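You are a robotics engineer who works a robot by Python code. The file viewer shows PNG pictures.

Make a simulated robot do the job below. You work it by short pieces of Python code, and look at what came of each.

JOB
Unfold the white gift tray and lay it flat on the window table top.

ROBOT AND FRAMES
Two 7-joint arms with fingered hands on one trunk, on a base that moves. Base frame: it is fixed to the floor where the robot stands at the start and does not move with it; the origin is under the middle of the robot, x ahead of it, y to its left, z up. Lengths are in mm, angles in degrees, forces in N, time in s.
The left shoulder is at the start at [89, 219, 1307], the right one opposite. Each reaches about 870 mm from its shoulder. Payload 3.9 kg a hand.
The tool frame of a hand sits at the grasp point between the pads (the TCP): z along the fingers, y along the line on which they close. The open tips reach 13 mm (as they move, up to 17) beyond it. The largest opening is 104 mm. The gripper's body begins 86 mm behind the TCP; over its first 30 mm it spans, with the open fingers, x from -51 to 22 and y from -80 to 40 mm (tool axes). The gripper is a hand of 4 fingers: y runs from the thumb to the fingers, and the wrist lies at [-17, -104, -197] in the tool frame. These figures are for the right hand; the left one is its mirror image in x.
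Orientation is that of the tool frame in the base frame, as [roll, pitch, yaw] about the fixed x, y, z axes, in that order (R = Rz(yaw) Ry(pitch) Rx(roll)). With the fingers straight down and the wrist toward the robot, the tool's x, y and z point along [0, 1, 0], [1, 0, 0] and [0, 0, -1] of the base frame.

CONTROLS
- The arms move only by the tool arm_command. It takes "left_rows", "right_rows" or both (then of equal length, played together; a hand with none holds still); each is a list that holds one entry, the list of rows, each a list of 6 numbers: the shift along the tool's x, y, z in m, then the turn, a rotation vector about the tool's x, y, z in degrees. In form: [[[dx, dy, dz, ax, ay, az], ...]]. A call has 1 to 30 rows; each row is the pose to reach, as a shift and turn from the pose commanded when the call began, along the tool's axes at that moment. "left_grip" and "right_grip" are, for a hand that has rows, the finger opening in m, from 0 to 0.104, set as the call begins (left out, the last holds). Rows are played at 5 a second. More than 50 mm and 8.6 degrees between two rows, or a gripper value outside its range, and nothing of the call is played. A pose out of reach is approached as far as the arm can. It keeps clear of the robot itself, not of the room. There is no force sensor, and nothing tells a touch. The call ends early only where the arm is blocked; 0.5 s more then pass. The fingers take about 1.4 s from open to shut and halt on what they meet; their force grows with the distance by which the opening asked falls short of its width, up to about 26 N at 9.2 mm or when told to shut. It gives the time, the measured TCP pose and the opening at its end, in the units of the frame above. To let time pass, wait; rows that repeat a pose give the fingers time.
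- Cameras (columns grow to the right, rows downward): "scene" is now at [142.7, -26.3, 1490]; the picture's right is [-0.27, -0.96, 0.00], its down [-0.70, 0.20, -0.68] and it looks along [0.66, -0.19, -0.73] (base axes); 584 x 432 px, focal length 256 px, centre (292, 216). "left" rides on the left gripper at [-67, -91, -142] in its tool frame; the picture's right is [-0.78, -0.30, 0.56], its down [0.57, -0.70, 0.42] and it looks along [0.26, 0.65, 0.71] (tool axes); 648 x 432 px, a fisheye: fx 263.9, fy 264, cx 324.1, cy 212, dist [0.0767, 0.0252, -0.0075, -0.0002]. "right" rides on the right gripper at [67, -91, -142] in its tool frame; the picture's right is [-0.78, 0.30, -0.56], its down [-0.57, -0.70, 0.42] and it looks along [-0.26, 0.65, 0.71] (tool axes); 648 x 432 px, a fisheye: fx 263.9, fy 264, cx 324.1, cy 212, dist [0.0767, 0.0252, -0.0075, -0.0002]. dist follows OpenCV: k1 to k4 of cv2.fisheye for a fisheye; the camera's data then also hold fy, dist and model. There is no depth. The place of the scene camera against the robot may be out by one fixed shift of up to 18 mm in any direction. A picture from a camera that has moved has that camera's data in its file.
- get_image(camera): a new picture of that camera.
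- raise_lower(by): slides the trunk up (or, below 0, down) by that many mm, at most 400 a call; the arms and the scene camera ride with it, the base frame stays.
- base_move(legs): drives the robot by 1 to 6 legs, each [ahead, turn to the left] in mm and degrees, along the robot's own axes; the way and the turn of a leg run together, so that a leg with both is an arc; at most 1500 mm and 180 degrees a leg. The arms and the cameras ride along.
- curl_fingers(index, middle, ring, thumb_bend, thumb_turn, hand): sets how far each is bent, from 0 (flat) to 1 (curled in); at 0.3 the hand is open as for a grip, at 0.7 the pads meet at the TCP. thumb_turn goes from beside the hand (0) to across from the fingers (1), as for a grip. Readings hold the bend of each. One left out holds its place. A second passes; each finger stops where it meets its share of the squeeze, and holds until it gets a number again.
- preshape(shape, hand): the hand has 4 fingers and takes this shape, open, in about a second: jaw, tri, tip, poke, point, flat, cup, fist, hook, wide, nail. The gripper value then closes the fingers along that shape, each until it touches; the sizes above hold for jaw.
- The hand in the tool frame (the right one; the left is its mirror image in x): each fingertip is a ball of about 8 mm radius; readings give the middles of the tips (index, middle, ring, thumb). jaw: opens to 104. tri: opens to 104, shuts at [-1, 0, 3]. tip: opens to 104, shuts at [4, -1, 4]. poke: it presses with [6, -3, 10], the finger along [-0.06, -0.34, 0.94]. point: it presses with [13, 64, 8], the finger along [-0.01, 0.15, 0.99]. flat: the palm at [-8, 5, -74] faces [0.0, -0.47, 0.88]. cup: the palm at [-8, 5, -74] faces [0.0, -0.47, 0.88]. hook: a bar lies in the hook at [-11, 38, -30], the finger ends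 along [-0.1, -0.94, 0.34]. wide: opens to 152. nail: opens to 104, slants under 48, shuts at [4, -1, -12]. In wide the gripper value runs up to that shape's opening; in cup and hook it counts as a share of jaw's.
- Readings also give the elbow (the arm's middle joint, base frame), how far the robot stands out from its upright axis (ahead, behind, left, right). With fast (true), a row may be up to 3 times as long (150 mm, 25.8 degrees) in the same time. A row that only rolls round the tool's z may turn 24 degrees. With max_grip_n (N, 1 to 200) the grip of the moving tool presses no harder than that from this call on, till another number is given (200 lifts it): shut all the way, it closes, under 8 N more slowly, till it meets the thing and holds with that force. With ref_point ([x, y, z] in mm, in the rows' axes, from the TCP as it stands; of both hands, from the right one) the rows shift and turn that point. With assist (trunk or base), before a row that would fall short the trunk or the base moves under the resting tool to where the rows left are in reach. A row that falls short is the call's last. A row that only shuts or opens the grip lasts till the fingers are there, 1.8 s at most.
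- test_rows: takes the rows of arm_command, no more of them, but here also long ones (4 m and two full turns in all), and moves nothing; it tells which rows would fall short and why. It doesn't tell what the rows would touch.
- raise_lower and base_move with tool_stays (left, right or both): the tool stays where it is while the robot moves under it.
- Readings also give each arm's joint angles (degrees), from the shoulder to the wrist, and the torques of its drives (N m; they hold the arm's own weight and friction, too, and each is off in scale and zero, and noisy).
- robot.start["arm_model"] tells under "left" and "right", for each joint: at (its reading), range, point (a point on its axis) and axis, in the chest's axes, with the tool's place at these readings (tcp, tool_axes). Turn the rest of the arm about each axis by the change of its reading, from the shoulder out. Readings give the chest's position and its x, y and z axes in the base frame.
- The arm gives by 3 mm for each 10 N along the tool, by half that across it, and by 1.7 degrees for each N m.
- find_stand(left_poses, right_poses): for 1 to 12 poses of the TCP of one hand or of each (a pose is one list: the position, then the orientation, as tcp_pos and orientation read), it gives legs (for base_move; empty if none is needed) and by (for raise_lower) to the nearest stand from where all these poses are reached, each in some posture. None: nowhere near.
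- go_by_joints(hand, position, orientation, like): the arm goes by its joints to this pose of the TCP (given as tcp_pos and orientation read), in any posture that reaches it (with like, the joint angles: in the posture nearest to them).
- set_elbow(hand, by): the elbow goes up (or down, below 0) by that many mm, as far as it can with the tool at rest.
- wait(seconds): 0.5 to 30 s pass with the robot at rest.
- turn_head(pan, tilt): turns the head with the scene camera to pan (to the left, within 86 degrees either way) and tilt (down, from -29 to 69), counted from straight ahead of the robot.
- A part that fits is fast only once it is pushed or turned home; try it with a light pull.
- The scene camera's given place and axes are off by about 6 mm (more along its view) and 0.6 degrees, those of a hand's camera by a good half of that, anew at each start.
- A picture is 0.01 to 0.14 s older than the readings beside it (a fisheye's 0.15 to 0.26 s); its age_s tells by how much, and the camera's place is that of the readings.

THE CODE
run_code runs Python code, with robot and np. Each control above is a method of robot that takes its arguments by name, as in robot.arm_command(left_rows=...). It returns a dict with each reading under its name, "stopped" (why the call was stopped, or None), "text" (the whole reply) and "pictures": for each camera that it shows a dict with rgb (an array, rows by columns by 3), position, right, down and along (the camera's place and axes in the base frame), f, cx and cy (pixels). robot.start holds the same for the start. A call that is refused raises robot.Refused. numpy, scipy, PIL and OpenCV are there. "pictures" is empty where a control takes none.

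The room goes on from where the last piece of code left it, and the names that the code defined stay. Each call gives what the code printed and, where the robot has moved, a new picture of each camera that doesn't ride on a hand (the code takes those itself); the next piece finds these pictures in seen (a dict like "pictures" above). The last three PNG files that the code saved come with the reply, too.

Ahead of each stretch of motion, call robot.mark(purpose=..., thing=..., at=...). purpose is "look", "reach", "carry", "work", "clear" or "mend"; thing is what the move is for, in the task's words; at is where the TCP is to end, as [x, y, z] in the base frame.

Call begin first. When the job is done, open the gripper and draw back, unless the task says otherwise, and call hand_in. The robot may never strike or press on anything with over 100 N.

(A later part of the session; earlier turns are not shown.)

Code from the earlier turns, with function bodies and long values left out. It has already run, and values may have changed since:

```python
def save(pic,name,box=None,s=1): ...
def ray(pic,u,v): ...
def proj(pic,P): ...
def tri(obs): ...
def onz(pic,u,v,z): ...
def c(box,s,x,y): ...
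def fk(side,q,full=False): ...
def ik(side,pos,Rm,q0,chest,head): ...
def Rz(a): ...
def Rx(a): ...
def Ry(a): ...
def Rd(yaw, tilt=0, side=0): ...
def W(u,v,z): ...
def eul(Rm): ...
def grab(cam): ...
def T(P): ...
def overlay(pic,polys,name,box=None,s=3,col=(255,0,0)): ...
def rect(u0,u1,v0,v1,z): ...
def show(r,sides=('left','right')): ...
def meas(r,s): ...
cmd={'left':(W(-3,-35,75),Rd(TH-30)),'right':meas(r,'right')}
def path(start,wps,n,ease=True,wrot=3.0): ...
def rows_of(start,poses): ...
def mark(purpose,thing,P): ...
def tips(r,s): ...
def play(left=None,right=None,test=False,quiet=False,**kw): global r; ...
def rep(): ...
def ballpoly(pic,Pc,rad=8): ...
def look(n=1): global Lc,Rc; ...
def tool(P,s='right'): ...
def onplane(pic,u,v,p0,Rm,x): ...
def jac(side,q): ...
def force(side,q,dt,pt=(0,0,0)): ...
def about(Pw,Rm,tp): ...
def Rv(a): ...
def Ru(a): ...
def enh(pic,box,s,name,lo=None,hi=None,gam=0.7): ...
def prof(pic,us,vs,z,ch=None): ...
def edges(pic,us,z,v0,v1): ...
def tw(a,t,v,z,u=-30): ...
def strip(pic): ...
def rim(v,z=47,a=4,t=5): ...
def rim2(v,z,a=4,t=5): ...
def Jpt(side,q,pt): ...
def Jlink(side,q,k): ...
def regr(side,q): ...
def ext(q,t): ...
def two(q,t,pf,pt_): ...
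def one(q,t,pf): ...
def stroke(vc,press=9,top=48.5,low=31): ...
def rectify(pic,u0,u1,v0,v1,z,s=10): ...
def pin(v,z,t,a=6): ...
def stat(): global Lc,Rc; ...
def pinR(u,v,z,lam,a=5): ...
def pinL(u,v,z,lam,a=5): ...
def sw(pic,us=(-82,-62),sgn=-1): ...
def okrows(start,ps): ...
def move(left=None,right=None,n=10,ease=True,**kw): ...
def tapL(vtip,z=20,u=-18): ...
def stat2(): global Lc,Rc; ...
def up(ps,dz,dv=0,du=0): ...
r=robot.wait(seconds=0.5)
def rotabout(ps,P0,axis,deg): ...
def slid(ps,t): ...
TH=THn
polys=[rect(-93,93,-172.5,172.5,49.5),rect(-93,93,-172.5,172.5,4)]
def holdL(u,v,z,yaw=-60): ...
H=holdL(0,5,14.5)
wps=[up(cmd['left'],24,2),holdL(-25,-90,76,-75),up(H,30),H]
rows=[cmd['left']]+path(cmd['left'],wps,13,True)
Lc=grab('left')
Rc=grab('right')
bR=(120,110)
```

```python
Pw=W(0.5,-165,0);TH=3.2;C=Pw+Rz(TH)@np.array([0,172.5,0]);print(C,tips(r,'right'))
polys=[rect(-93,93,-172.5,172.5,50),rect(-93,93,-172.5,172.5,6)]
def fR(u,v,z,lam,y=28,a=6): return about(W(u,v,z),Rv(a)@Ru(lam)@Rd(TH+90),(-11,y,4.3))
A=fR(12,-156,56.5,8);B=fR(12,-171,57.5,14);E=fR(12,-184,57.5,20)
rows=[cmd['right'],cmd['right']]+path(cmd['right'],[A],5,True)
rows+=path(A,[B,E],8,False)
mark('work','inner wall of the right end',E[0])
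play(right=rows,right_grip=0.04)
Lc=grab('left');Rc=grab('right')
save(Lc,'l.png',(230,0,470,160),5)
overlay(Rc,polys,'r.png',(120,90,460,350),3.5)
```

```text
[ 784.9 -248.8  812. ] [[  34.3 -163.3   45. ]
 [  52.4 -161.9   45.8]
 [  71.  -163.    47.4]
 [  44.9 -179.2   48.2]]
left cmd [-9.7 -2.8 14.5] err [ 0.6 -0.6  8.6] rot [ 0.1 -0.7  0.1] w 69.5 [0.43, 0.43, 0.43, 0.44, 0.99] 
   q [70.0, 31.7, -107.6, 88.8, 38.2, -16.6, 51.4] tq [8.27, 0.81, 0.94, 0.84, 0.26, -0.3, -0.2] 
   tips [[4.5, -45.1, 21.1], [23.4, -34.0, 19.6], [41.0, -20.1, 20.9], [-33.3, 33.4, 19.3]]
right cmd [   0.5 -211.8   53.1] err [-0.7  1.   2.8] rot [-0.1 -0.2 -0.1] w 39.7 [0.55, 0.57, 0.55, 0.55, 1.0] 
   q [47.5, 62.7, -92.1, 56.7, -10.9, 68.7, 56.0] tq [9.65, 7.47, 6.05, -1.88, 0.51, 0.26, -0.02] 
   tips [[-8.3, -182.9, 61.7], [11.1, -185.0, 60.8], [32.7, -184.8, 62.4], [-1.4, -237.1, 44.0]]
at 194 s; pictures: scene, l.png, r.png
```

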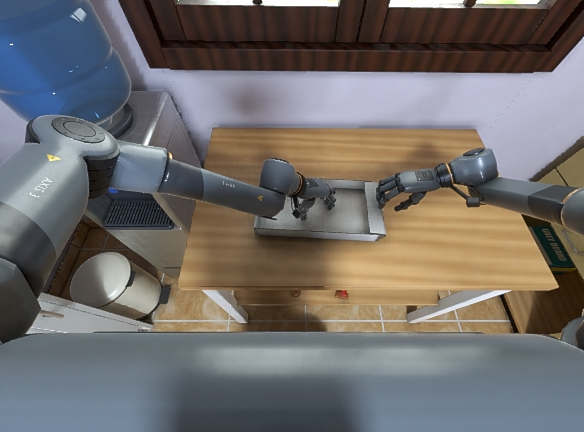

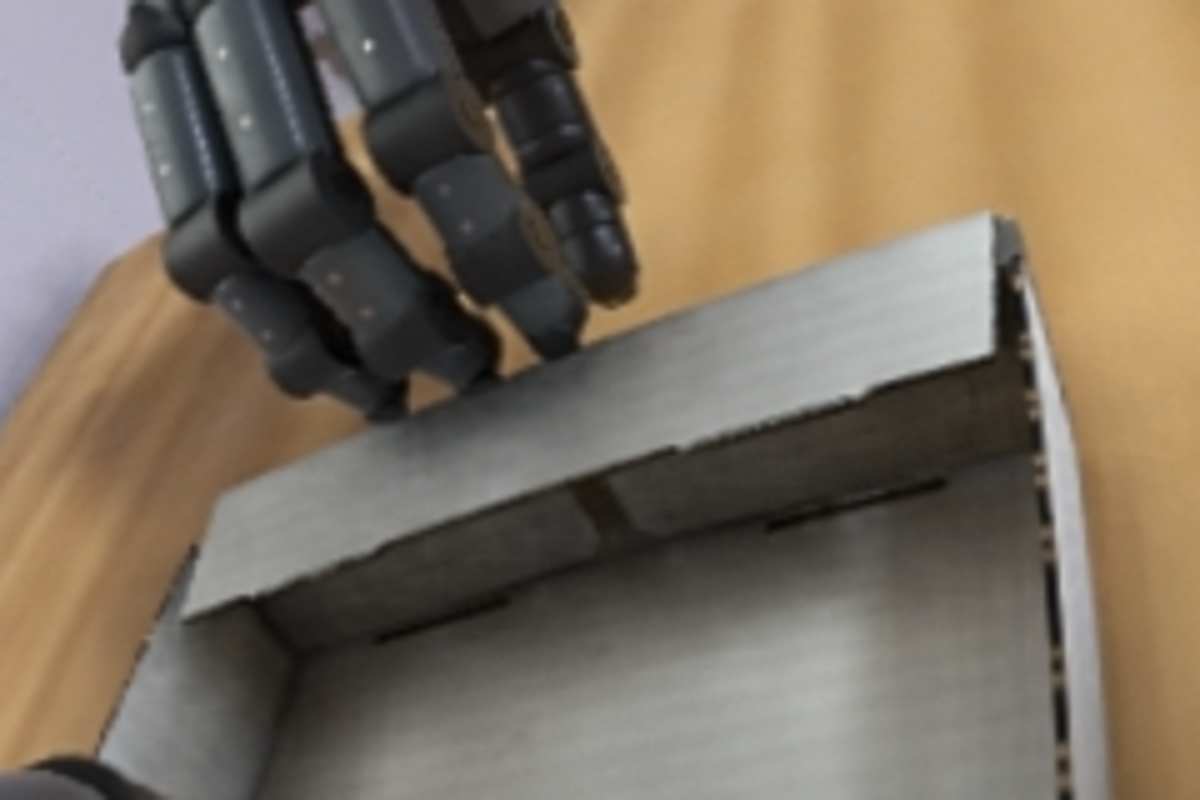

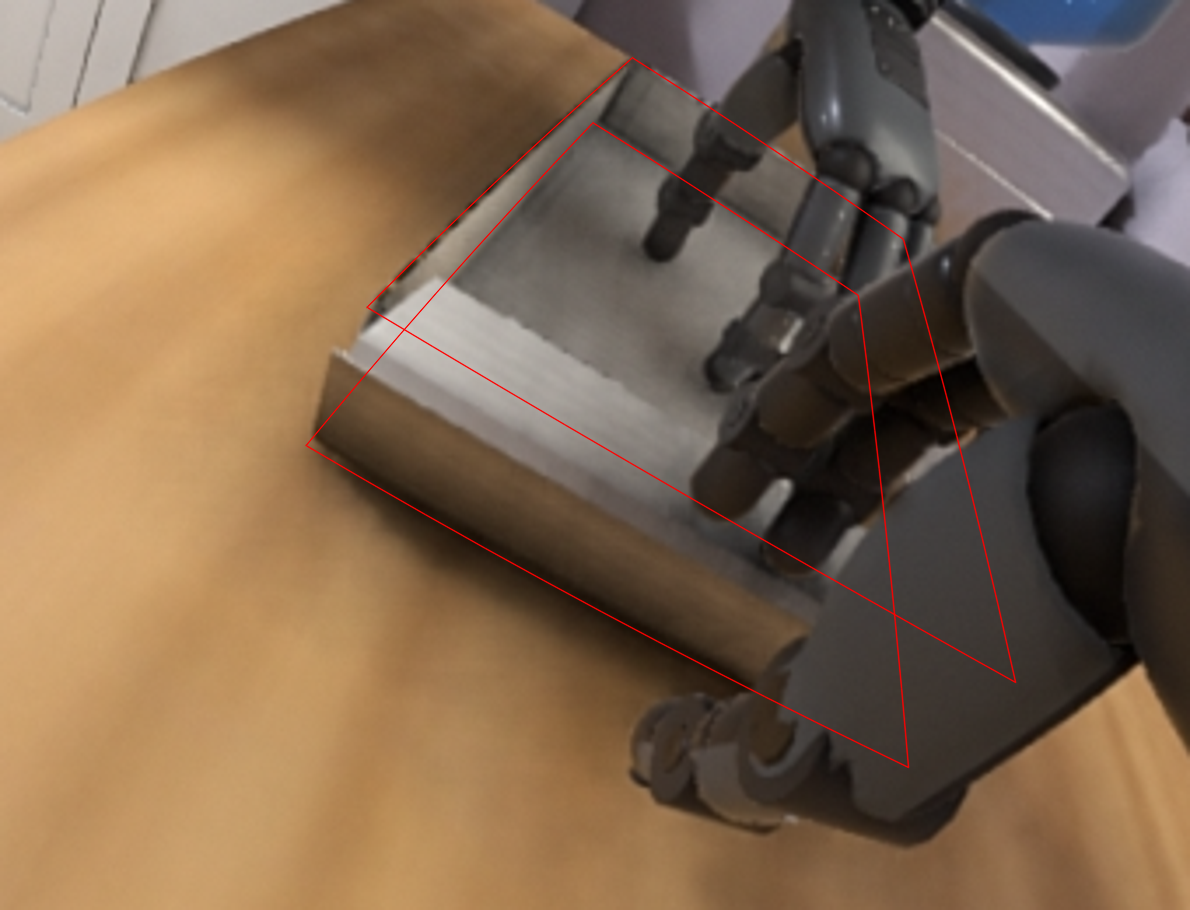

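```python
bL=(230,0);bR=(120,90)
for nm,l,rr in [('free',(995,357),(440,277)),('crease2',(992,212),(358,335)),('outer top',(1018,222),(333,348))]:
    p,e=tri([(Lc,*c(bL,5,*l)),(Rc,*c(bR,3.5,*rr))]);print(nm,T(p),e)
for z in (30,35,40): print(z,T(onz(Lc,*c(bL,5,995,357),812+z)),T(onz(Lc,*c(bL,5,183,620),812+z)))
print('ear gap',T(onz(Lc,*c(bL,5,640,538),822)),T(onz(Lc,*c(bL,5,598,552),822)))
```

```text
free [ -86.5 -143.4   49.2] [1.1 1.1]
crease2 [ -89.8 -185.3   51.5] [0.2 0.2]
outer top [ -93.2 -187.6   47.1] [0.4 0.4]
30 [ -83.8 -174.2   30. ] [ 114.1 -176.4   30. ]
35 [ -84.8 -166.3   35. ] [ 105.8 -168.4   35. ]
40 [ -85.8 -158.3   40. ] [  97.5 -160.3   40. ]
ear gap [  -2.7 -177.1   10. ] [   7.3 -176.6   10. ]
at 194 s; pictures: none, as the robot has not moved
```

```python
def hR(u,v,z,lam=0): return (W(u,v,z),Ru(lam)@Rd(TH+90))
P1=hR(-5,-150,72,8)
mark('reach','inner wall of the right end',P1[0])
move(right=[up(cmd['right'],14,6),P1],n=5,quiet=True)
r=robot.preshape(shape='hook',hand='right');rep();print(r['right_fingertips'])
Lc=grab('left');Rc=grab('right')
save(Lc,'l.png',(180,0,470,220),4)
save(Rc,'r.png',None,2)
```

```text
left cmd [-9.7 -2.8 14.5] err [ 1.7 -1.8  7.9] rot [ 0.1 -0.4  0.2] w 68.4 [0.45, 0.44, 0.43, 0.43, 0.99] 
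   q [70.1, 31.5, -107.7, 88.7, 38.4, -16.8, 51.5] tq [7.78, 2.25, 0.77, 0.95, 0.24, -0.5, -0.28] 
   tips [[5.8, -43.6, 19.8], [23.7, -33.9, 19.6], [42.1, -21.2, 19.9], [-32.6, 32.7, 18.5]]
right cmd [  -5. -150.   72.] err [-0.3 -0.3  1.3] rot [-0.  -0.   0.1] w 40.0 [0.59, 0.51, 0.54, 0.76, 0.13] 
   q [55.0, 69.4, -94.2, 79.0, -24.9, 46.6, 68.3] tq [9.72, 7.01, 8.91, 0.49, 0.8, 0.34, -0.02] 
   tips [[-15.3, -119.2, 93.6], [6.1, -113.2, 87.3], [28.0, -117.4, 91.2], [-54.3, -108.9, 122.3]]
[[10.0, 33.7, -15.8], [-11.4, 38.7, -8.7], [-33.3, 35.0, -13.2], [49.0, 47.9, -42.7]]
at 198 s; pictures: scene, l.png, r.png
```

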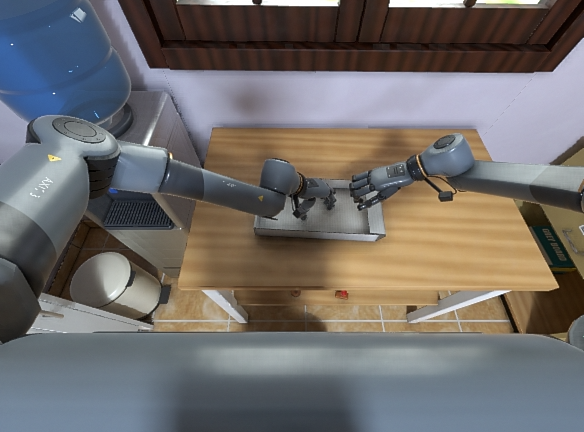

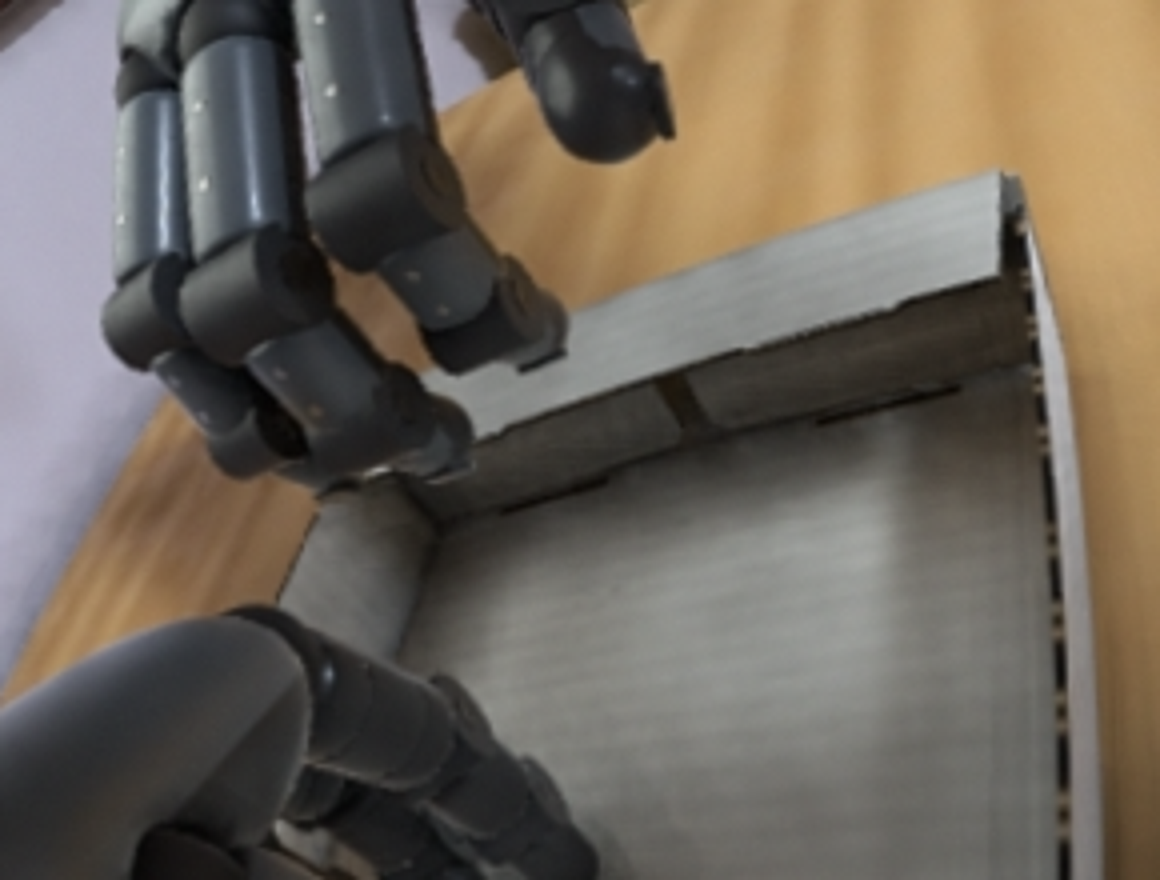

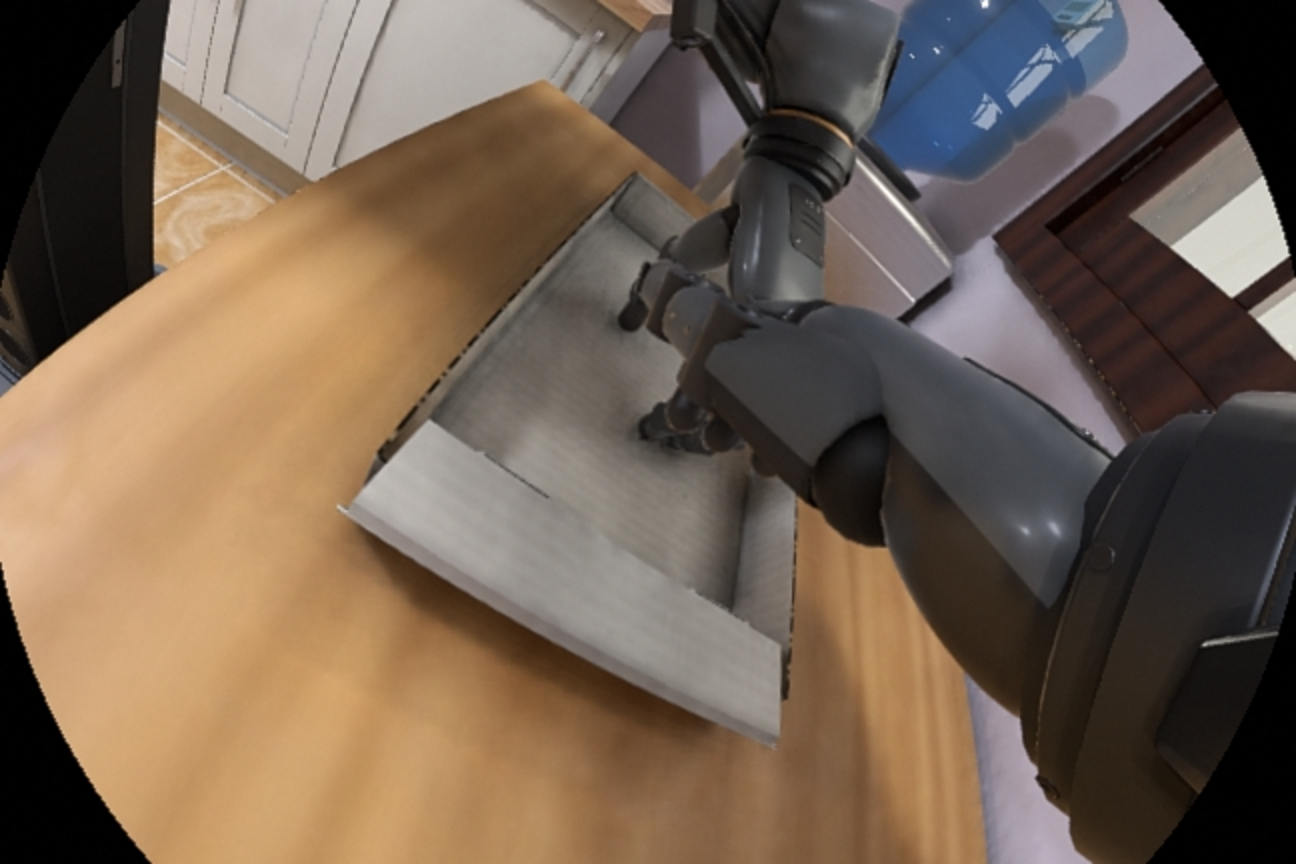

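```python
def kR(v,z,lam,u=6): return about(W(u,v,z),Ru(lam)@Rd(TH+90),(-11.4,38.7,-8.7))
seg1=path(cmd['right'],[kR(-117,50,8),kR(-124,30,8),kR(-146,28,8),kR(-151,46,8),kR(-153,67,8)],13,False)
seg2=path(seg1[-1],[kR(-172,72,11),kR(-200,64,16),kR(-224,46,20),kR(-240,28,22),kR(-246,19,22)],14,False)
mark('work','right end wall of the white gift tray',seg2[-1][0])
play(right=seg1+seg2)
Lc=grab('left');Rc=grab('right')
save(Lc,'l.png',(200,0,470,180),4.5)
save(Rc,'r.png',None,2)
```

```text
left cmd [-9.7 -2.8 14.5] err [ 1.8 -2.2  7.8] rot [-0.  -0.5  0.2] w 68.3 [0.44, 0.44, 0.43, 0.44, 0.99] 
   q [69.9, 31.6, -107.5, 88.7, 38.1, -16.7, 51.5] tq [7.36, 2.62, 0.65, 0.86, 0.2, -0.62, -0.29] 
   tips [[5.2, -46.2, 19.6], [23.9, -34.3, 19.7], [42.3, -21.6, 20.0], [-32.3, 33.0, 19.3]]
right cmd [  -5.4 -278.6   -3.6] err [0.2 1.1 1.2] rot [ 0.  -0.2  0.1] w 39.7 [0.59, 0.52, 0.58, 0.77, 0.13] 
   q [39.8, 50.2, -91.0, 28.1, -5.9, 82.5, 40.5] tq [9.06, 9.71, 3.92, -3.22, 0.71, 0.52, 0.07] 
   tips [[-15.3, -252.2, 24.8], [6.0, -246.7, 21.5], [27.5, -255.0, 23.8], [-55.1, -248.7, 54.4]]
at 204 s; pictures: scene, l.png, r.png
```

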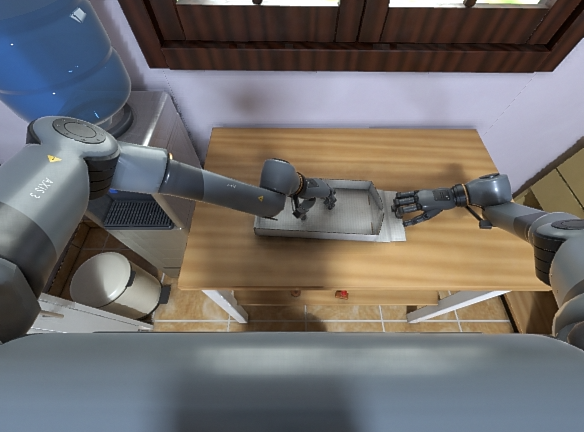

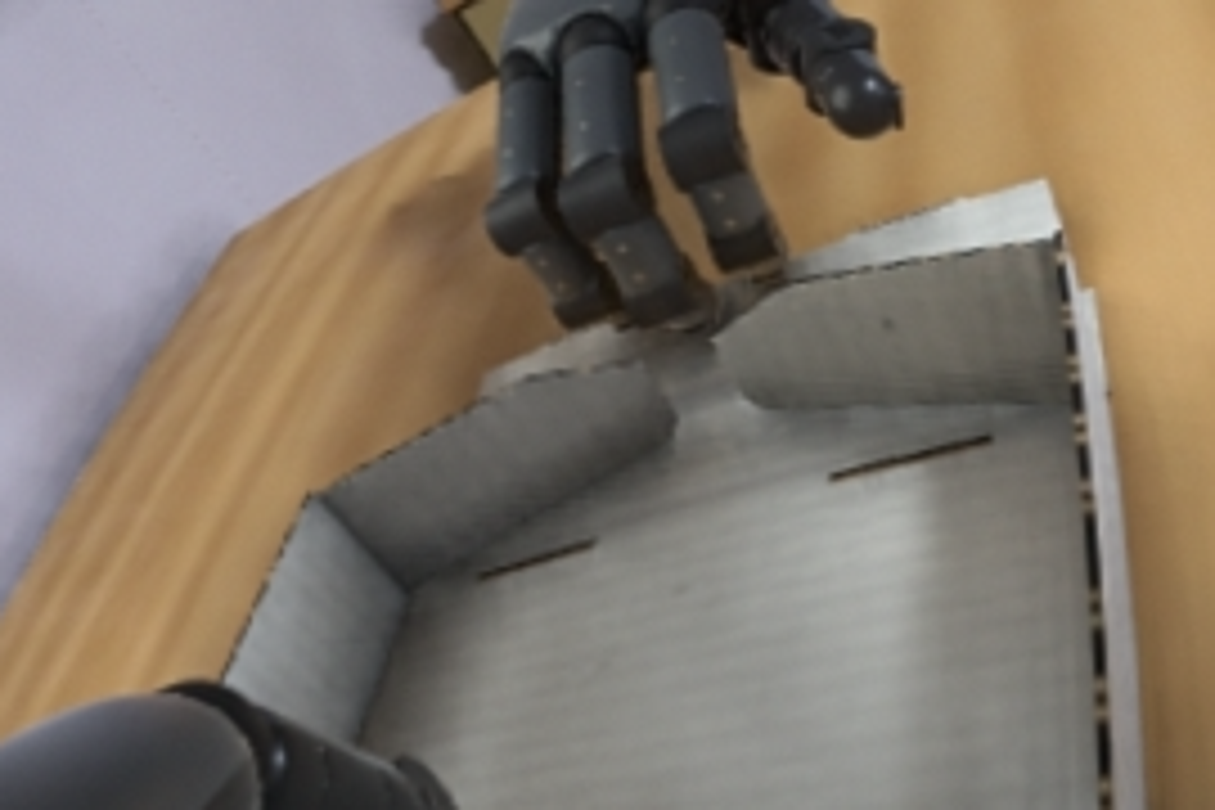

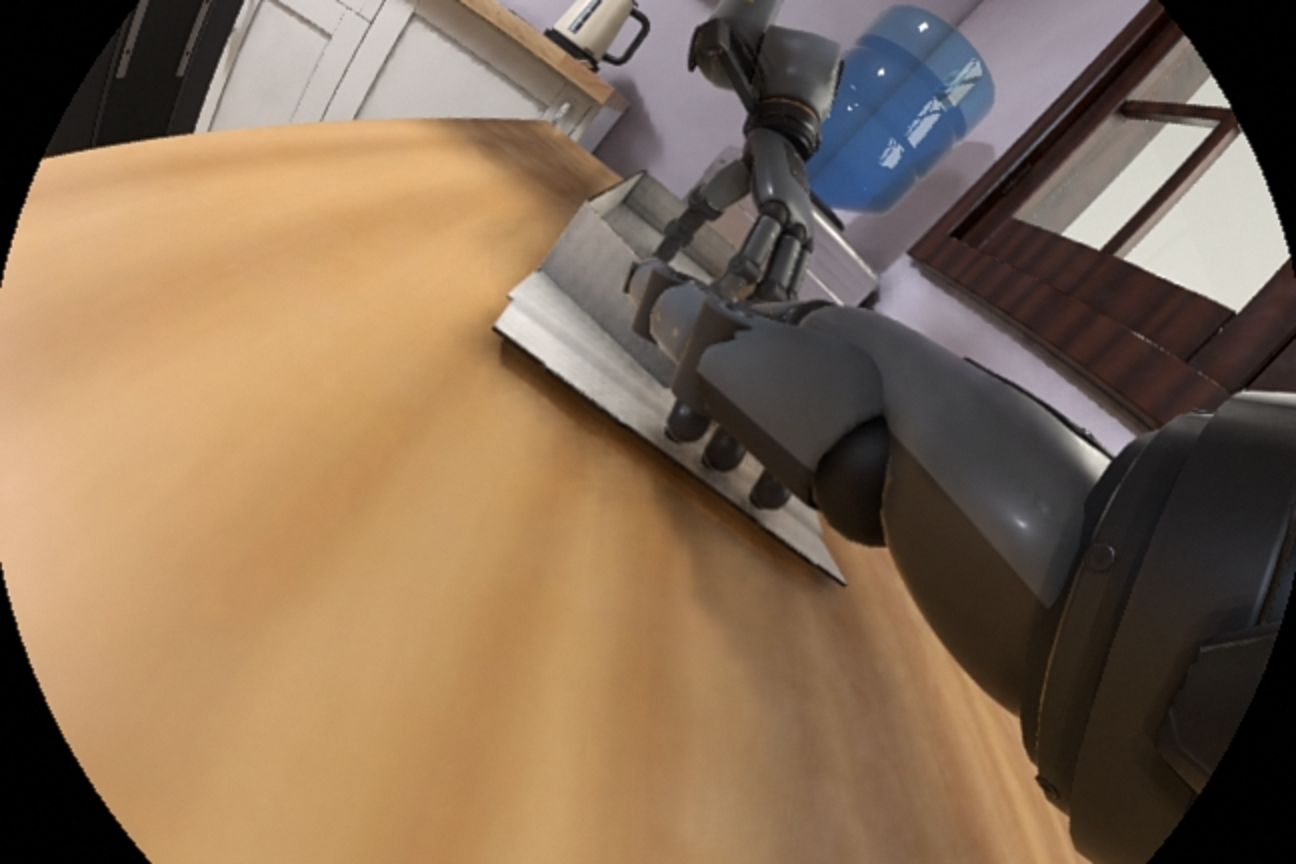

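```python
save(Rc,'r.png',(225,80,435,300),5)
save(Lc,'l.png',(400,25,460,110),10)
S=grab('scene');save(S,'s.png',(240,165,440,255),6)
```

```text
at 204 s; pictures: r.png, l.png, s.png
```

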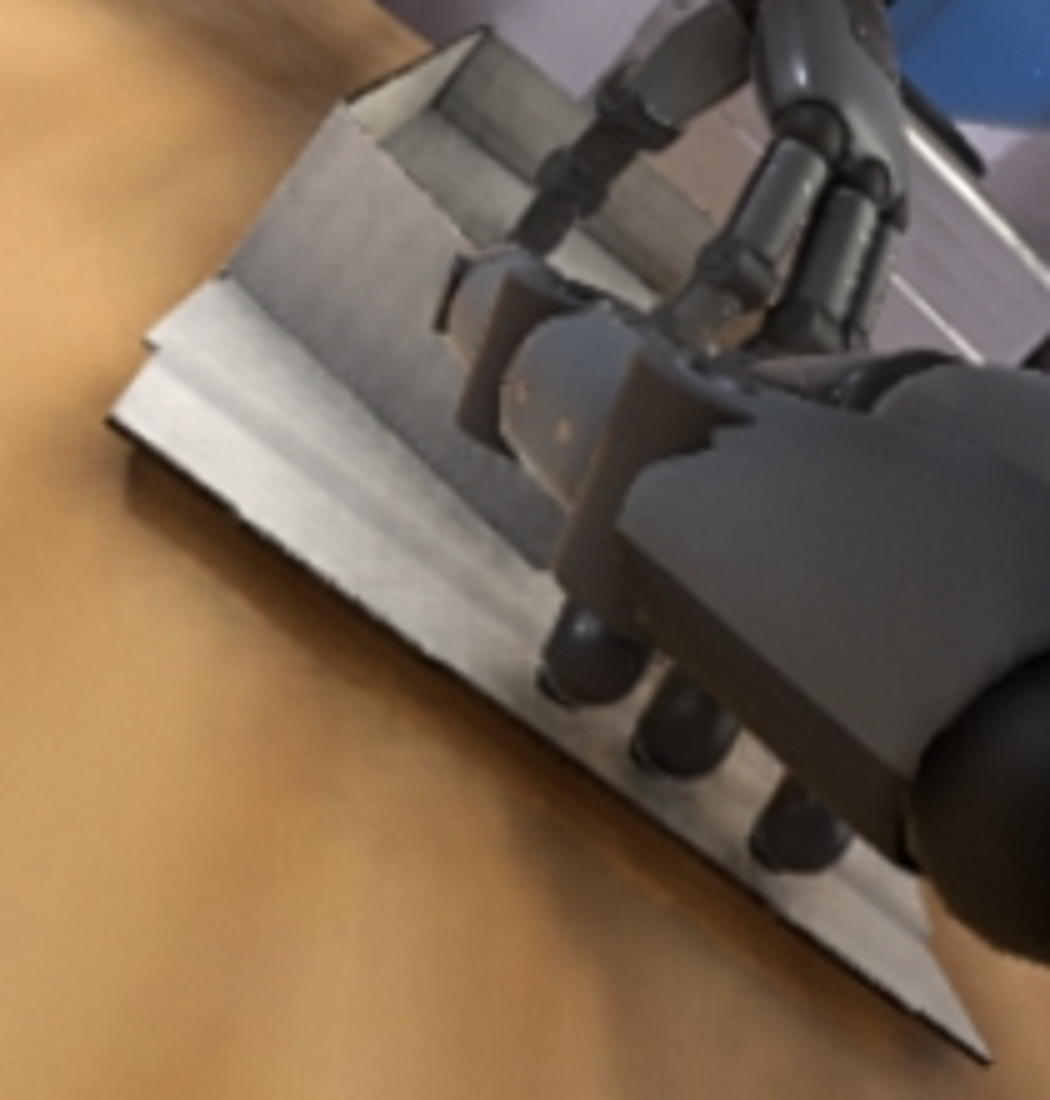

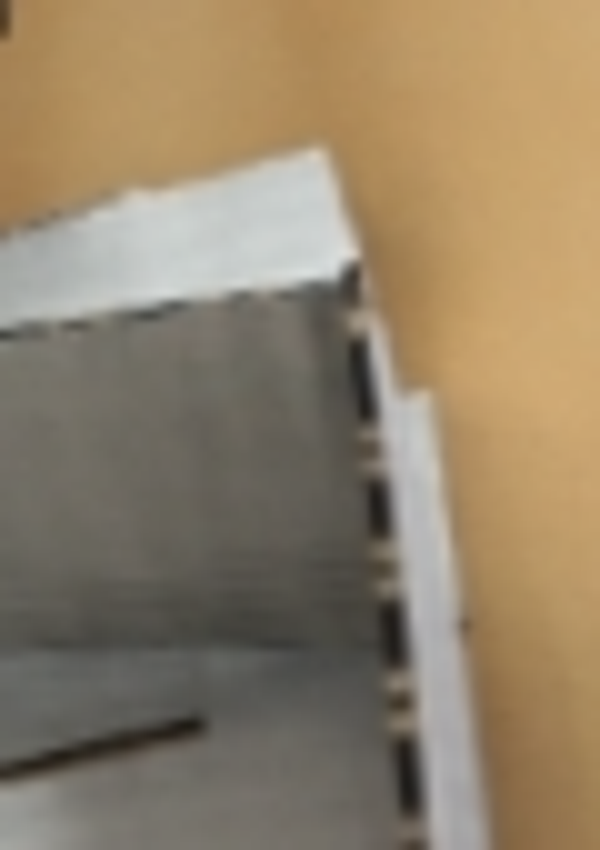

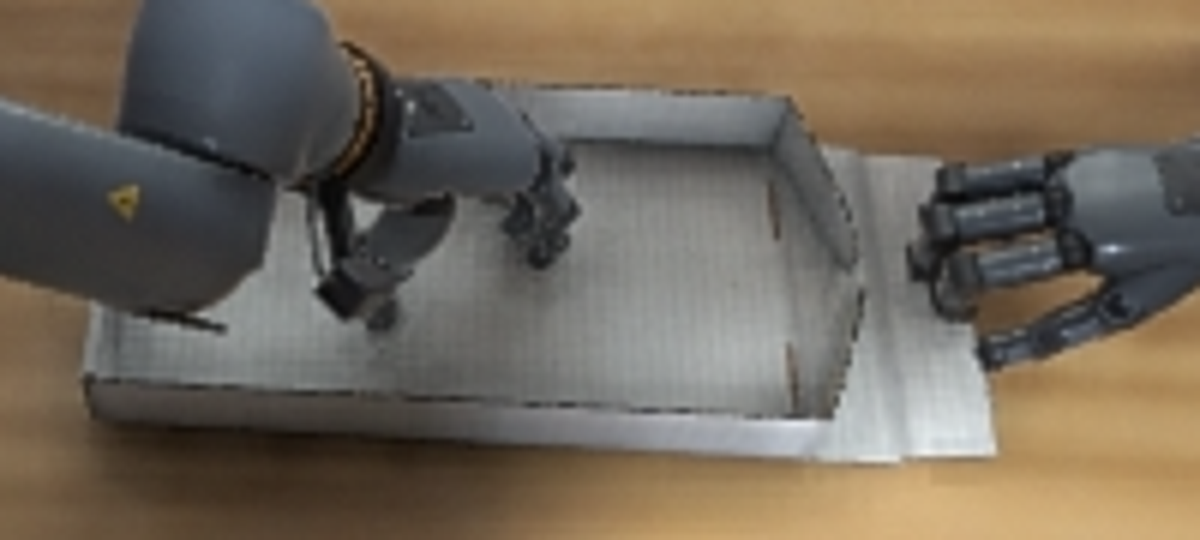

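```python
seg=path(cmd['right'],[kR(-228,19,22),kR(-221,10,22),kR(-236,9,22),kR(-254,10,22)],9,False)
mark('work','right end wall of the white gift tray',seg[-1][0])
play(right=seg)
Rc=grab('right');save(Rc,'r0.png',(225,80,435,300),4)
P1=kR(-215,105,18,-20)
mark('reach','left end wall of the white gift tray',P1[0])
move(right=[kR(-252,40,22),P1],n=5,quiet=True)
r=robot.preshape(shape='jaw',hand='right')
Lc=grab('left');Rc=grab('right')
save(Lc,'l.png',(200,0,470,180),4.5)
save(Rc,'r.png',None,2)
```

```text
left cmd [-9.7 -2.8 14.5] err [ 0.5 -1.2  7. ] rot [-0.1 -0.6  0.2] w 68.3 [0.44, 0.43, 0.43, 0.44, 0.99] 
   q [70.0, 31.5, -107.6, 88.6, 38.3, -16.6, 51.5] tq [7.46, 2.67, 0.8, 1.34, 0.17, -0.61, -0.28] 
   tips [[3.8, -45.3, 18.8], [23.4, -34.3, 17.6], [40.9, -20.7, 19.2], [-33.6, 32.9, 17.8]]
right cmd [  -5.4 -286.6  -12.6] err [2.2 2.5 6.9] rot [ 0.7 -0.5 -0.1] w 39.3 [0.59, 0.56, 0.58, 0.77, 0.13] 
   q [41.3, 42.0, -108.3, 12.8, 11.4, 90.5, 37.6] tq [5.66, 9.8, -0.86, -6.47, -0.73, -1.41, -0.1] 
   tips [[-13.4, -259.1, 21.8], [7.6, -256.1, 18.0], [29.4, -262.1, 21.0], [-53.4, -255.8, 51.2]]
at 209 s; pictures: scene, r0.png, l.png, r.png
```

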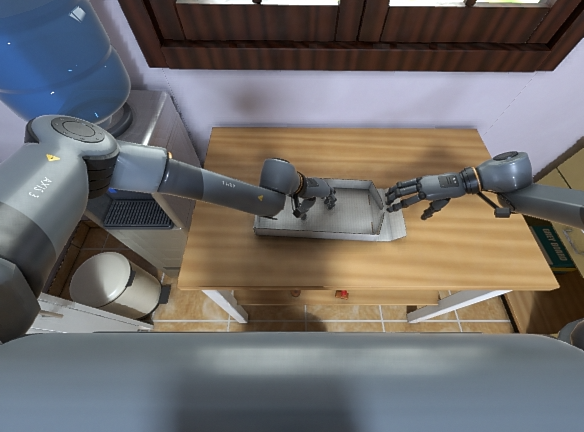

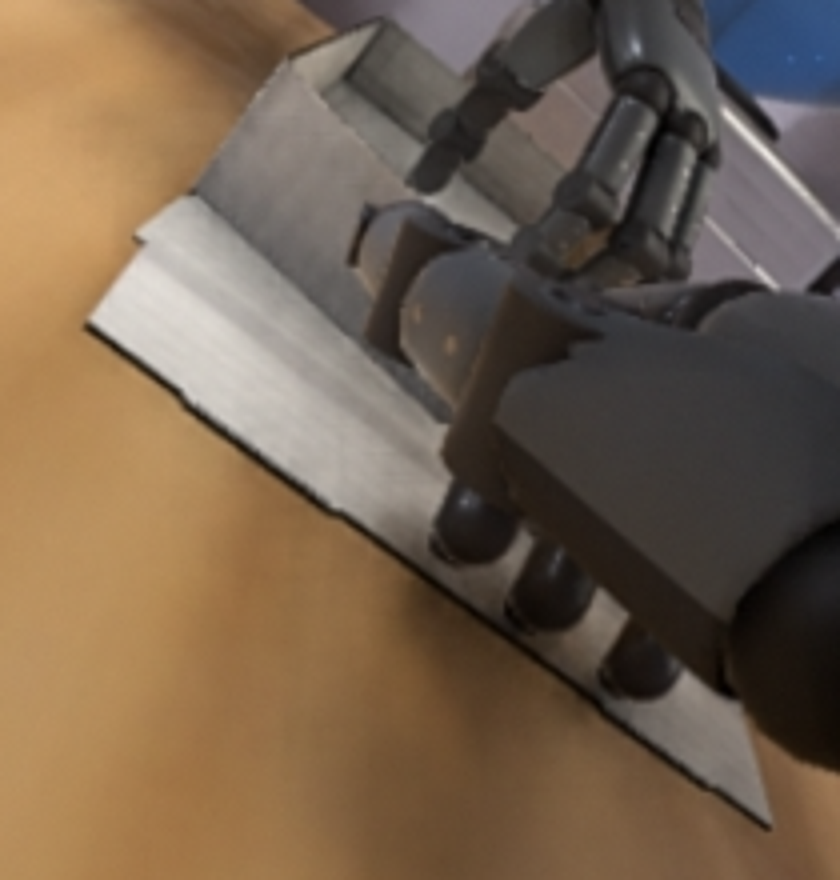

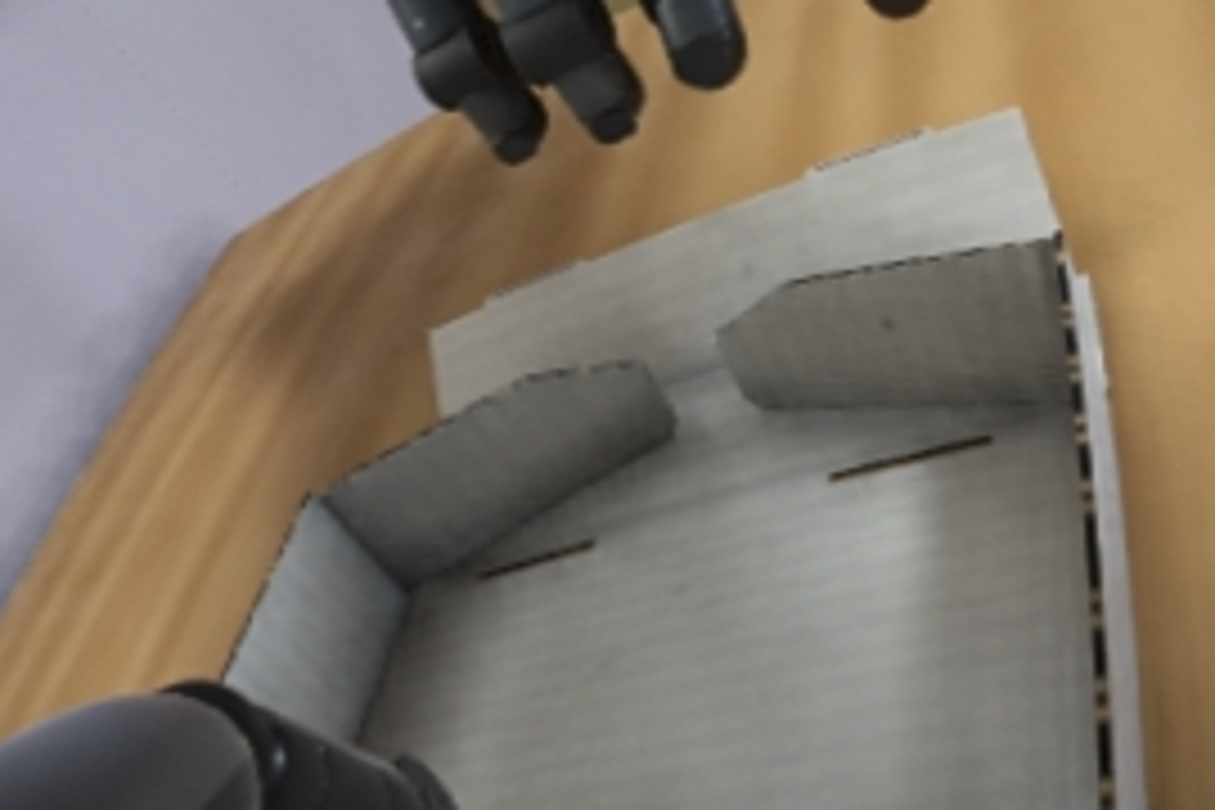

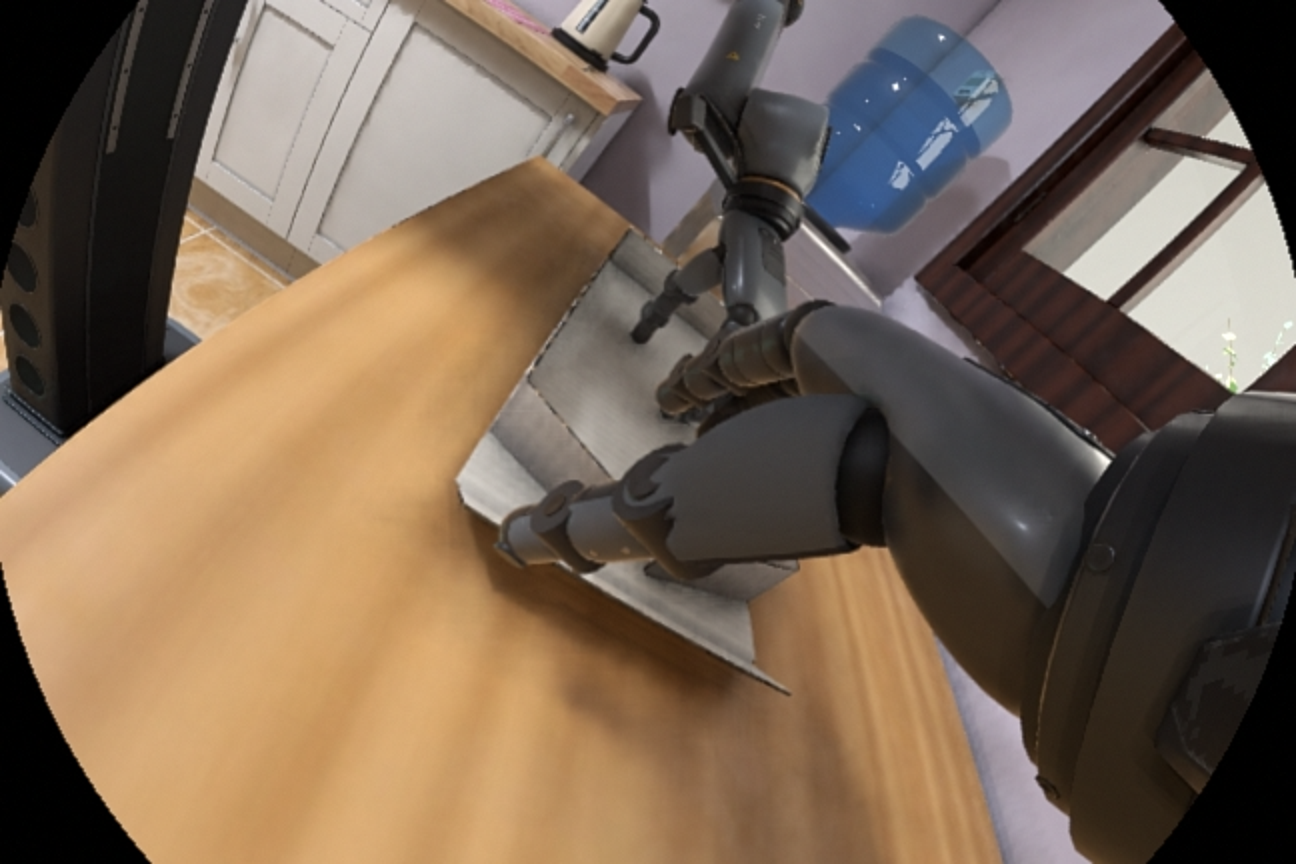

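```python
bL=(200,0)
save(Rc,'r.png',(215,170,415,360),5)
for nm,l,rr in [('free near',(1018,108),(463,503)),('free far',(430,331),(791,694)),('outer top near',(1088,277),(456,483)),('ear root top near',(1060,236),(528,378)),('ear root top far',(312,494),(799,562))]:
    p,e=tri([(Lc,*c(bL,4.5,*l)),(Rc,*c((0,0),2,*rr))]);print(nm,T(p),e)
```

```text
free near [ -86.2 -247.7   42.6] [0. 0.]
free far [  84.5 -248.8   43.6] [0. 0.]
outer top near [ -91.5 -214.4   13.7] [0.6 0.6]
ear root top near [ -91.7 -168.7   50.6] [0.8 0.8]
ear root top far [  88.3 -168.    53.5] [1.4 1.4]
at 209 s; pictures: r.png
```

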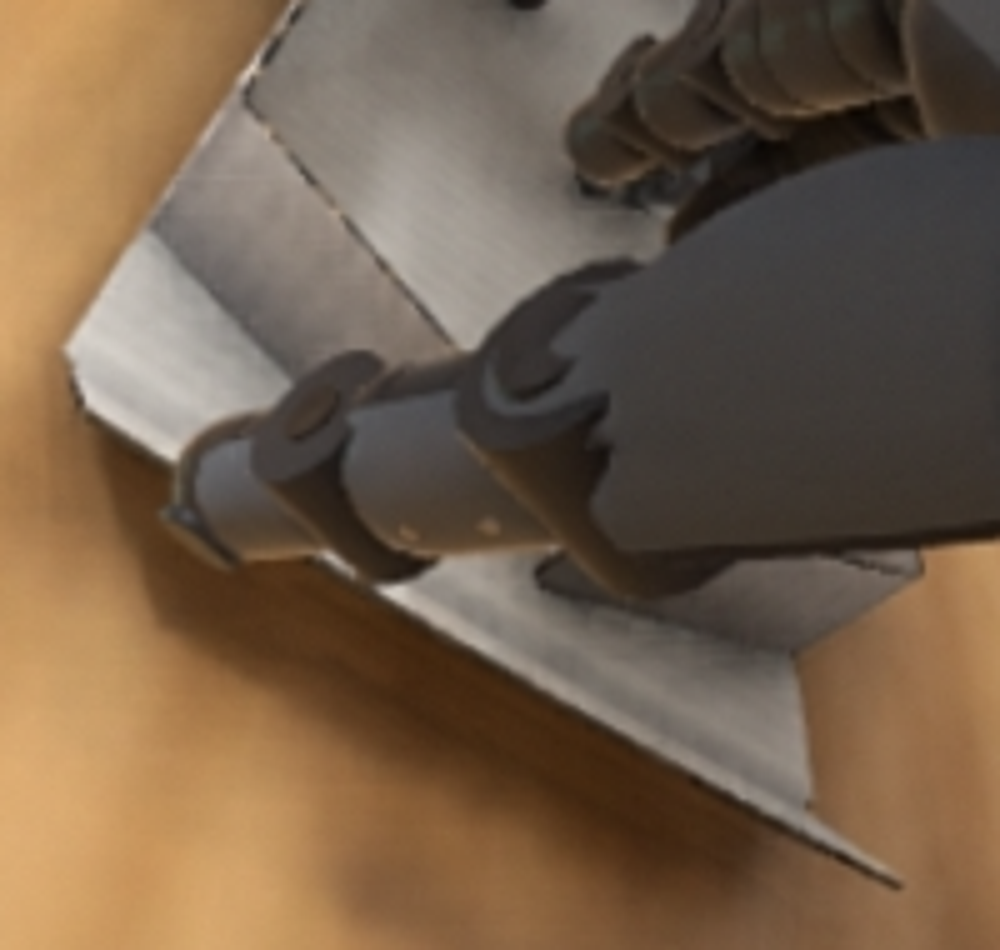

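```python
Re=Rv(3)@Ru(-6)@Rd(TH+90)
def iR(u,v,z=38): return about(W(u,v,z),Re,(12,59,3))
def arc(H,rho,als,su,sv): return [(H[0]+su*rho*np.cos(np.radians(a)),H[1]+sv*rho*np.sin(np.radians(a))) for a in als]
pts=arc((-92,-169),42,[-8,15,40,65,85,97],1,-1);print(np.round(pts))
s1=path(cmd['right'],[iR(-45,-158,85),iR(*pts[0],42)],6,False)
s2=path(s1[-1],[iR(*p) for p in pts[1:]],10,False)
mark('work','near right ear of the white gift tray',s2[-1][0])
play(right=s1+s2)
Lc=grab('left');Rc=grab('right');S=grab('scene')
save(Lc,'l.png',(280,0,520,180),5)
save(Rc,'r.png',None,2)
save(S,'s.png',(240,160,440,270),6)
```

```text
[[ -50. -163.]
 [ -51. -180.]
 [ -60. -196.]
 [ -74. -207.]
 [ -88. -211.]
 [ -97. -211.]]
Traceback (most recent call last):
  File "code81", line 8, in <module>
    play(right=s1+s2)
    ~~~~^^^^^^^^^^^^^
  File "code15", line 12, in play
    r=robot.arm_command(**a,**kw)
Refused: row 1 steps farther than a row can; nothing moved
at 209 s; pictures: scene
```

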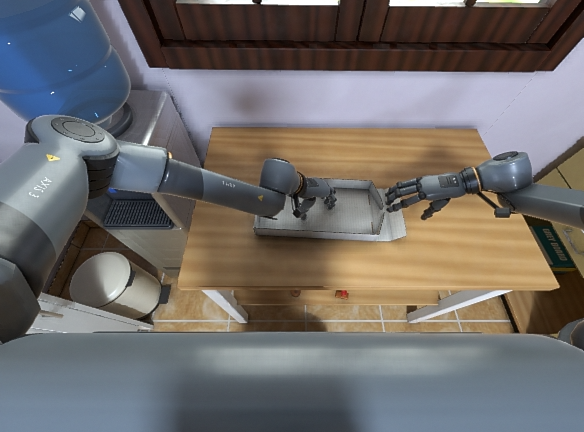

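```python
def auto(start,wps,n,ease=False):
    while True:
        a=path(start,wps,n,ease)
        if okrows(start,a) or n>=30: return a
        n+=1
s1=auto(cmd['right'],[iR(-45,-158,80),iR(*pts[0],42)],7)
s2=auto(s1[-1],[iR(*p) for p in pts[1:]],10)
play(right=s1+s2)
Lc=grab('left');Rc=grab('right');S=grab('scene')
save(Lc,'l.png',(280,0,520,180),5)
save(Rc,'r.png',None,2)
save(S,'s.png',(240,160,440,270),6)
```

```text
left cmd [-9.7 -2.8 14.5] err [ 1.6 -1.8  6.6] rot [-0.  -0.5  0.2] w 68.3 [0.44, 0.44, 0.43, 0.44, 0.99] 
   q [70.1, 31.8, -107.5, 89.0, 38.2, -16.8, 51.5] tq [7.8, 2.06, 0.45, 1.04, 0.28, -0.61, -0.29] 
   tips [[4.9, -45.8, 18.4], [24.2, -34.6, 18.4], [42.0, -21.2, 18.8], [-33.0, 33.3, 18.2]]
right cmd [ -84.7 -269.1   46.5] err [ 0.1 -0.  -0.7] rot [-0.1 -0.2 -0.1] w 96.5 [0.3, 0.3, 0.3, 0.36, 0.98] 
   q [49.8, 83.6, -95.2, 87.1, -39.3, 45.7, 72.1] tq [7.72, 8.22, 7.79, -0.26, 0.72, 0.31, -0.03] 
   tips [[-96.8, -211.5, 37.1], [-74.5, -209.8, 35.4], [-50.0, -209.3, 37.4], [-84.2, -330.1, 51.4]]
at 213 s; pictures: scene, l.png, r.png, s.png
```

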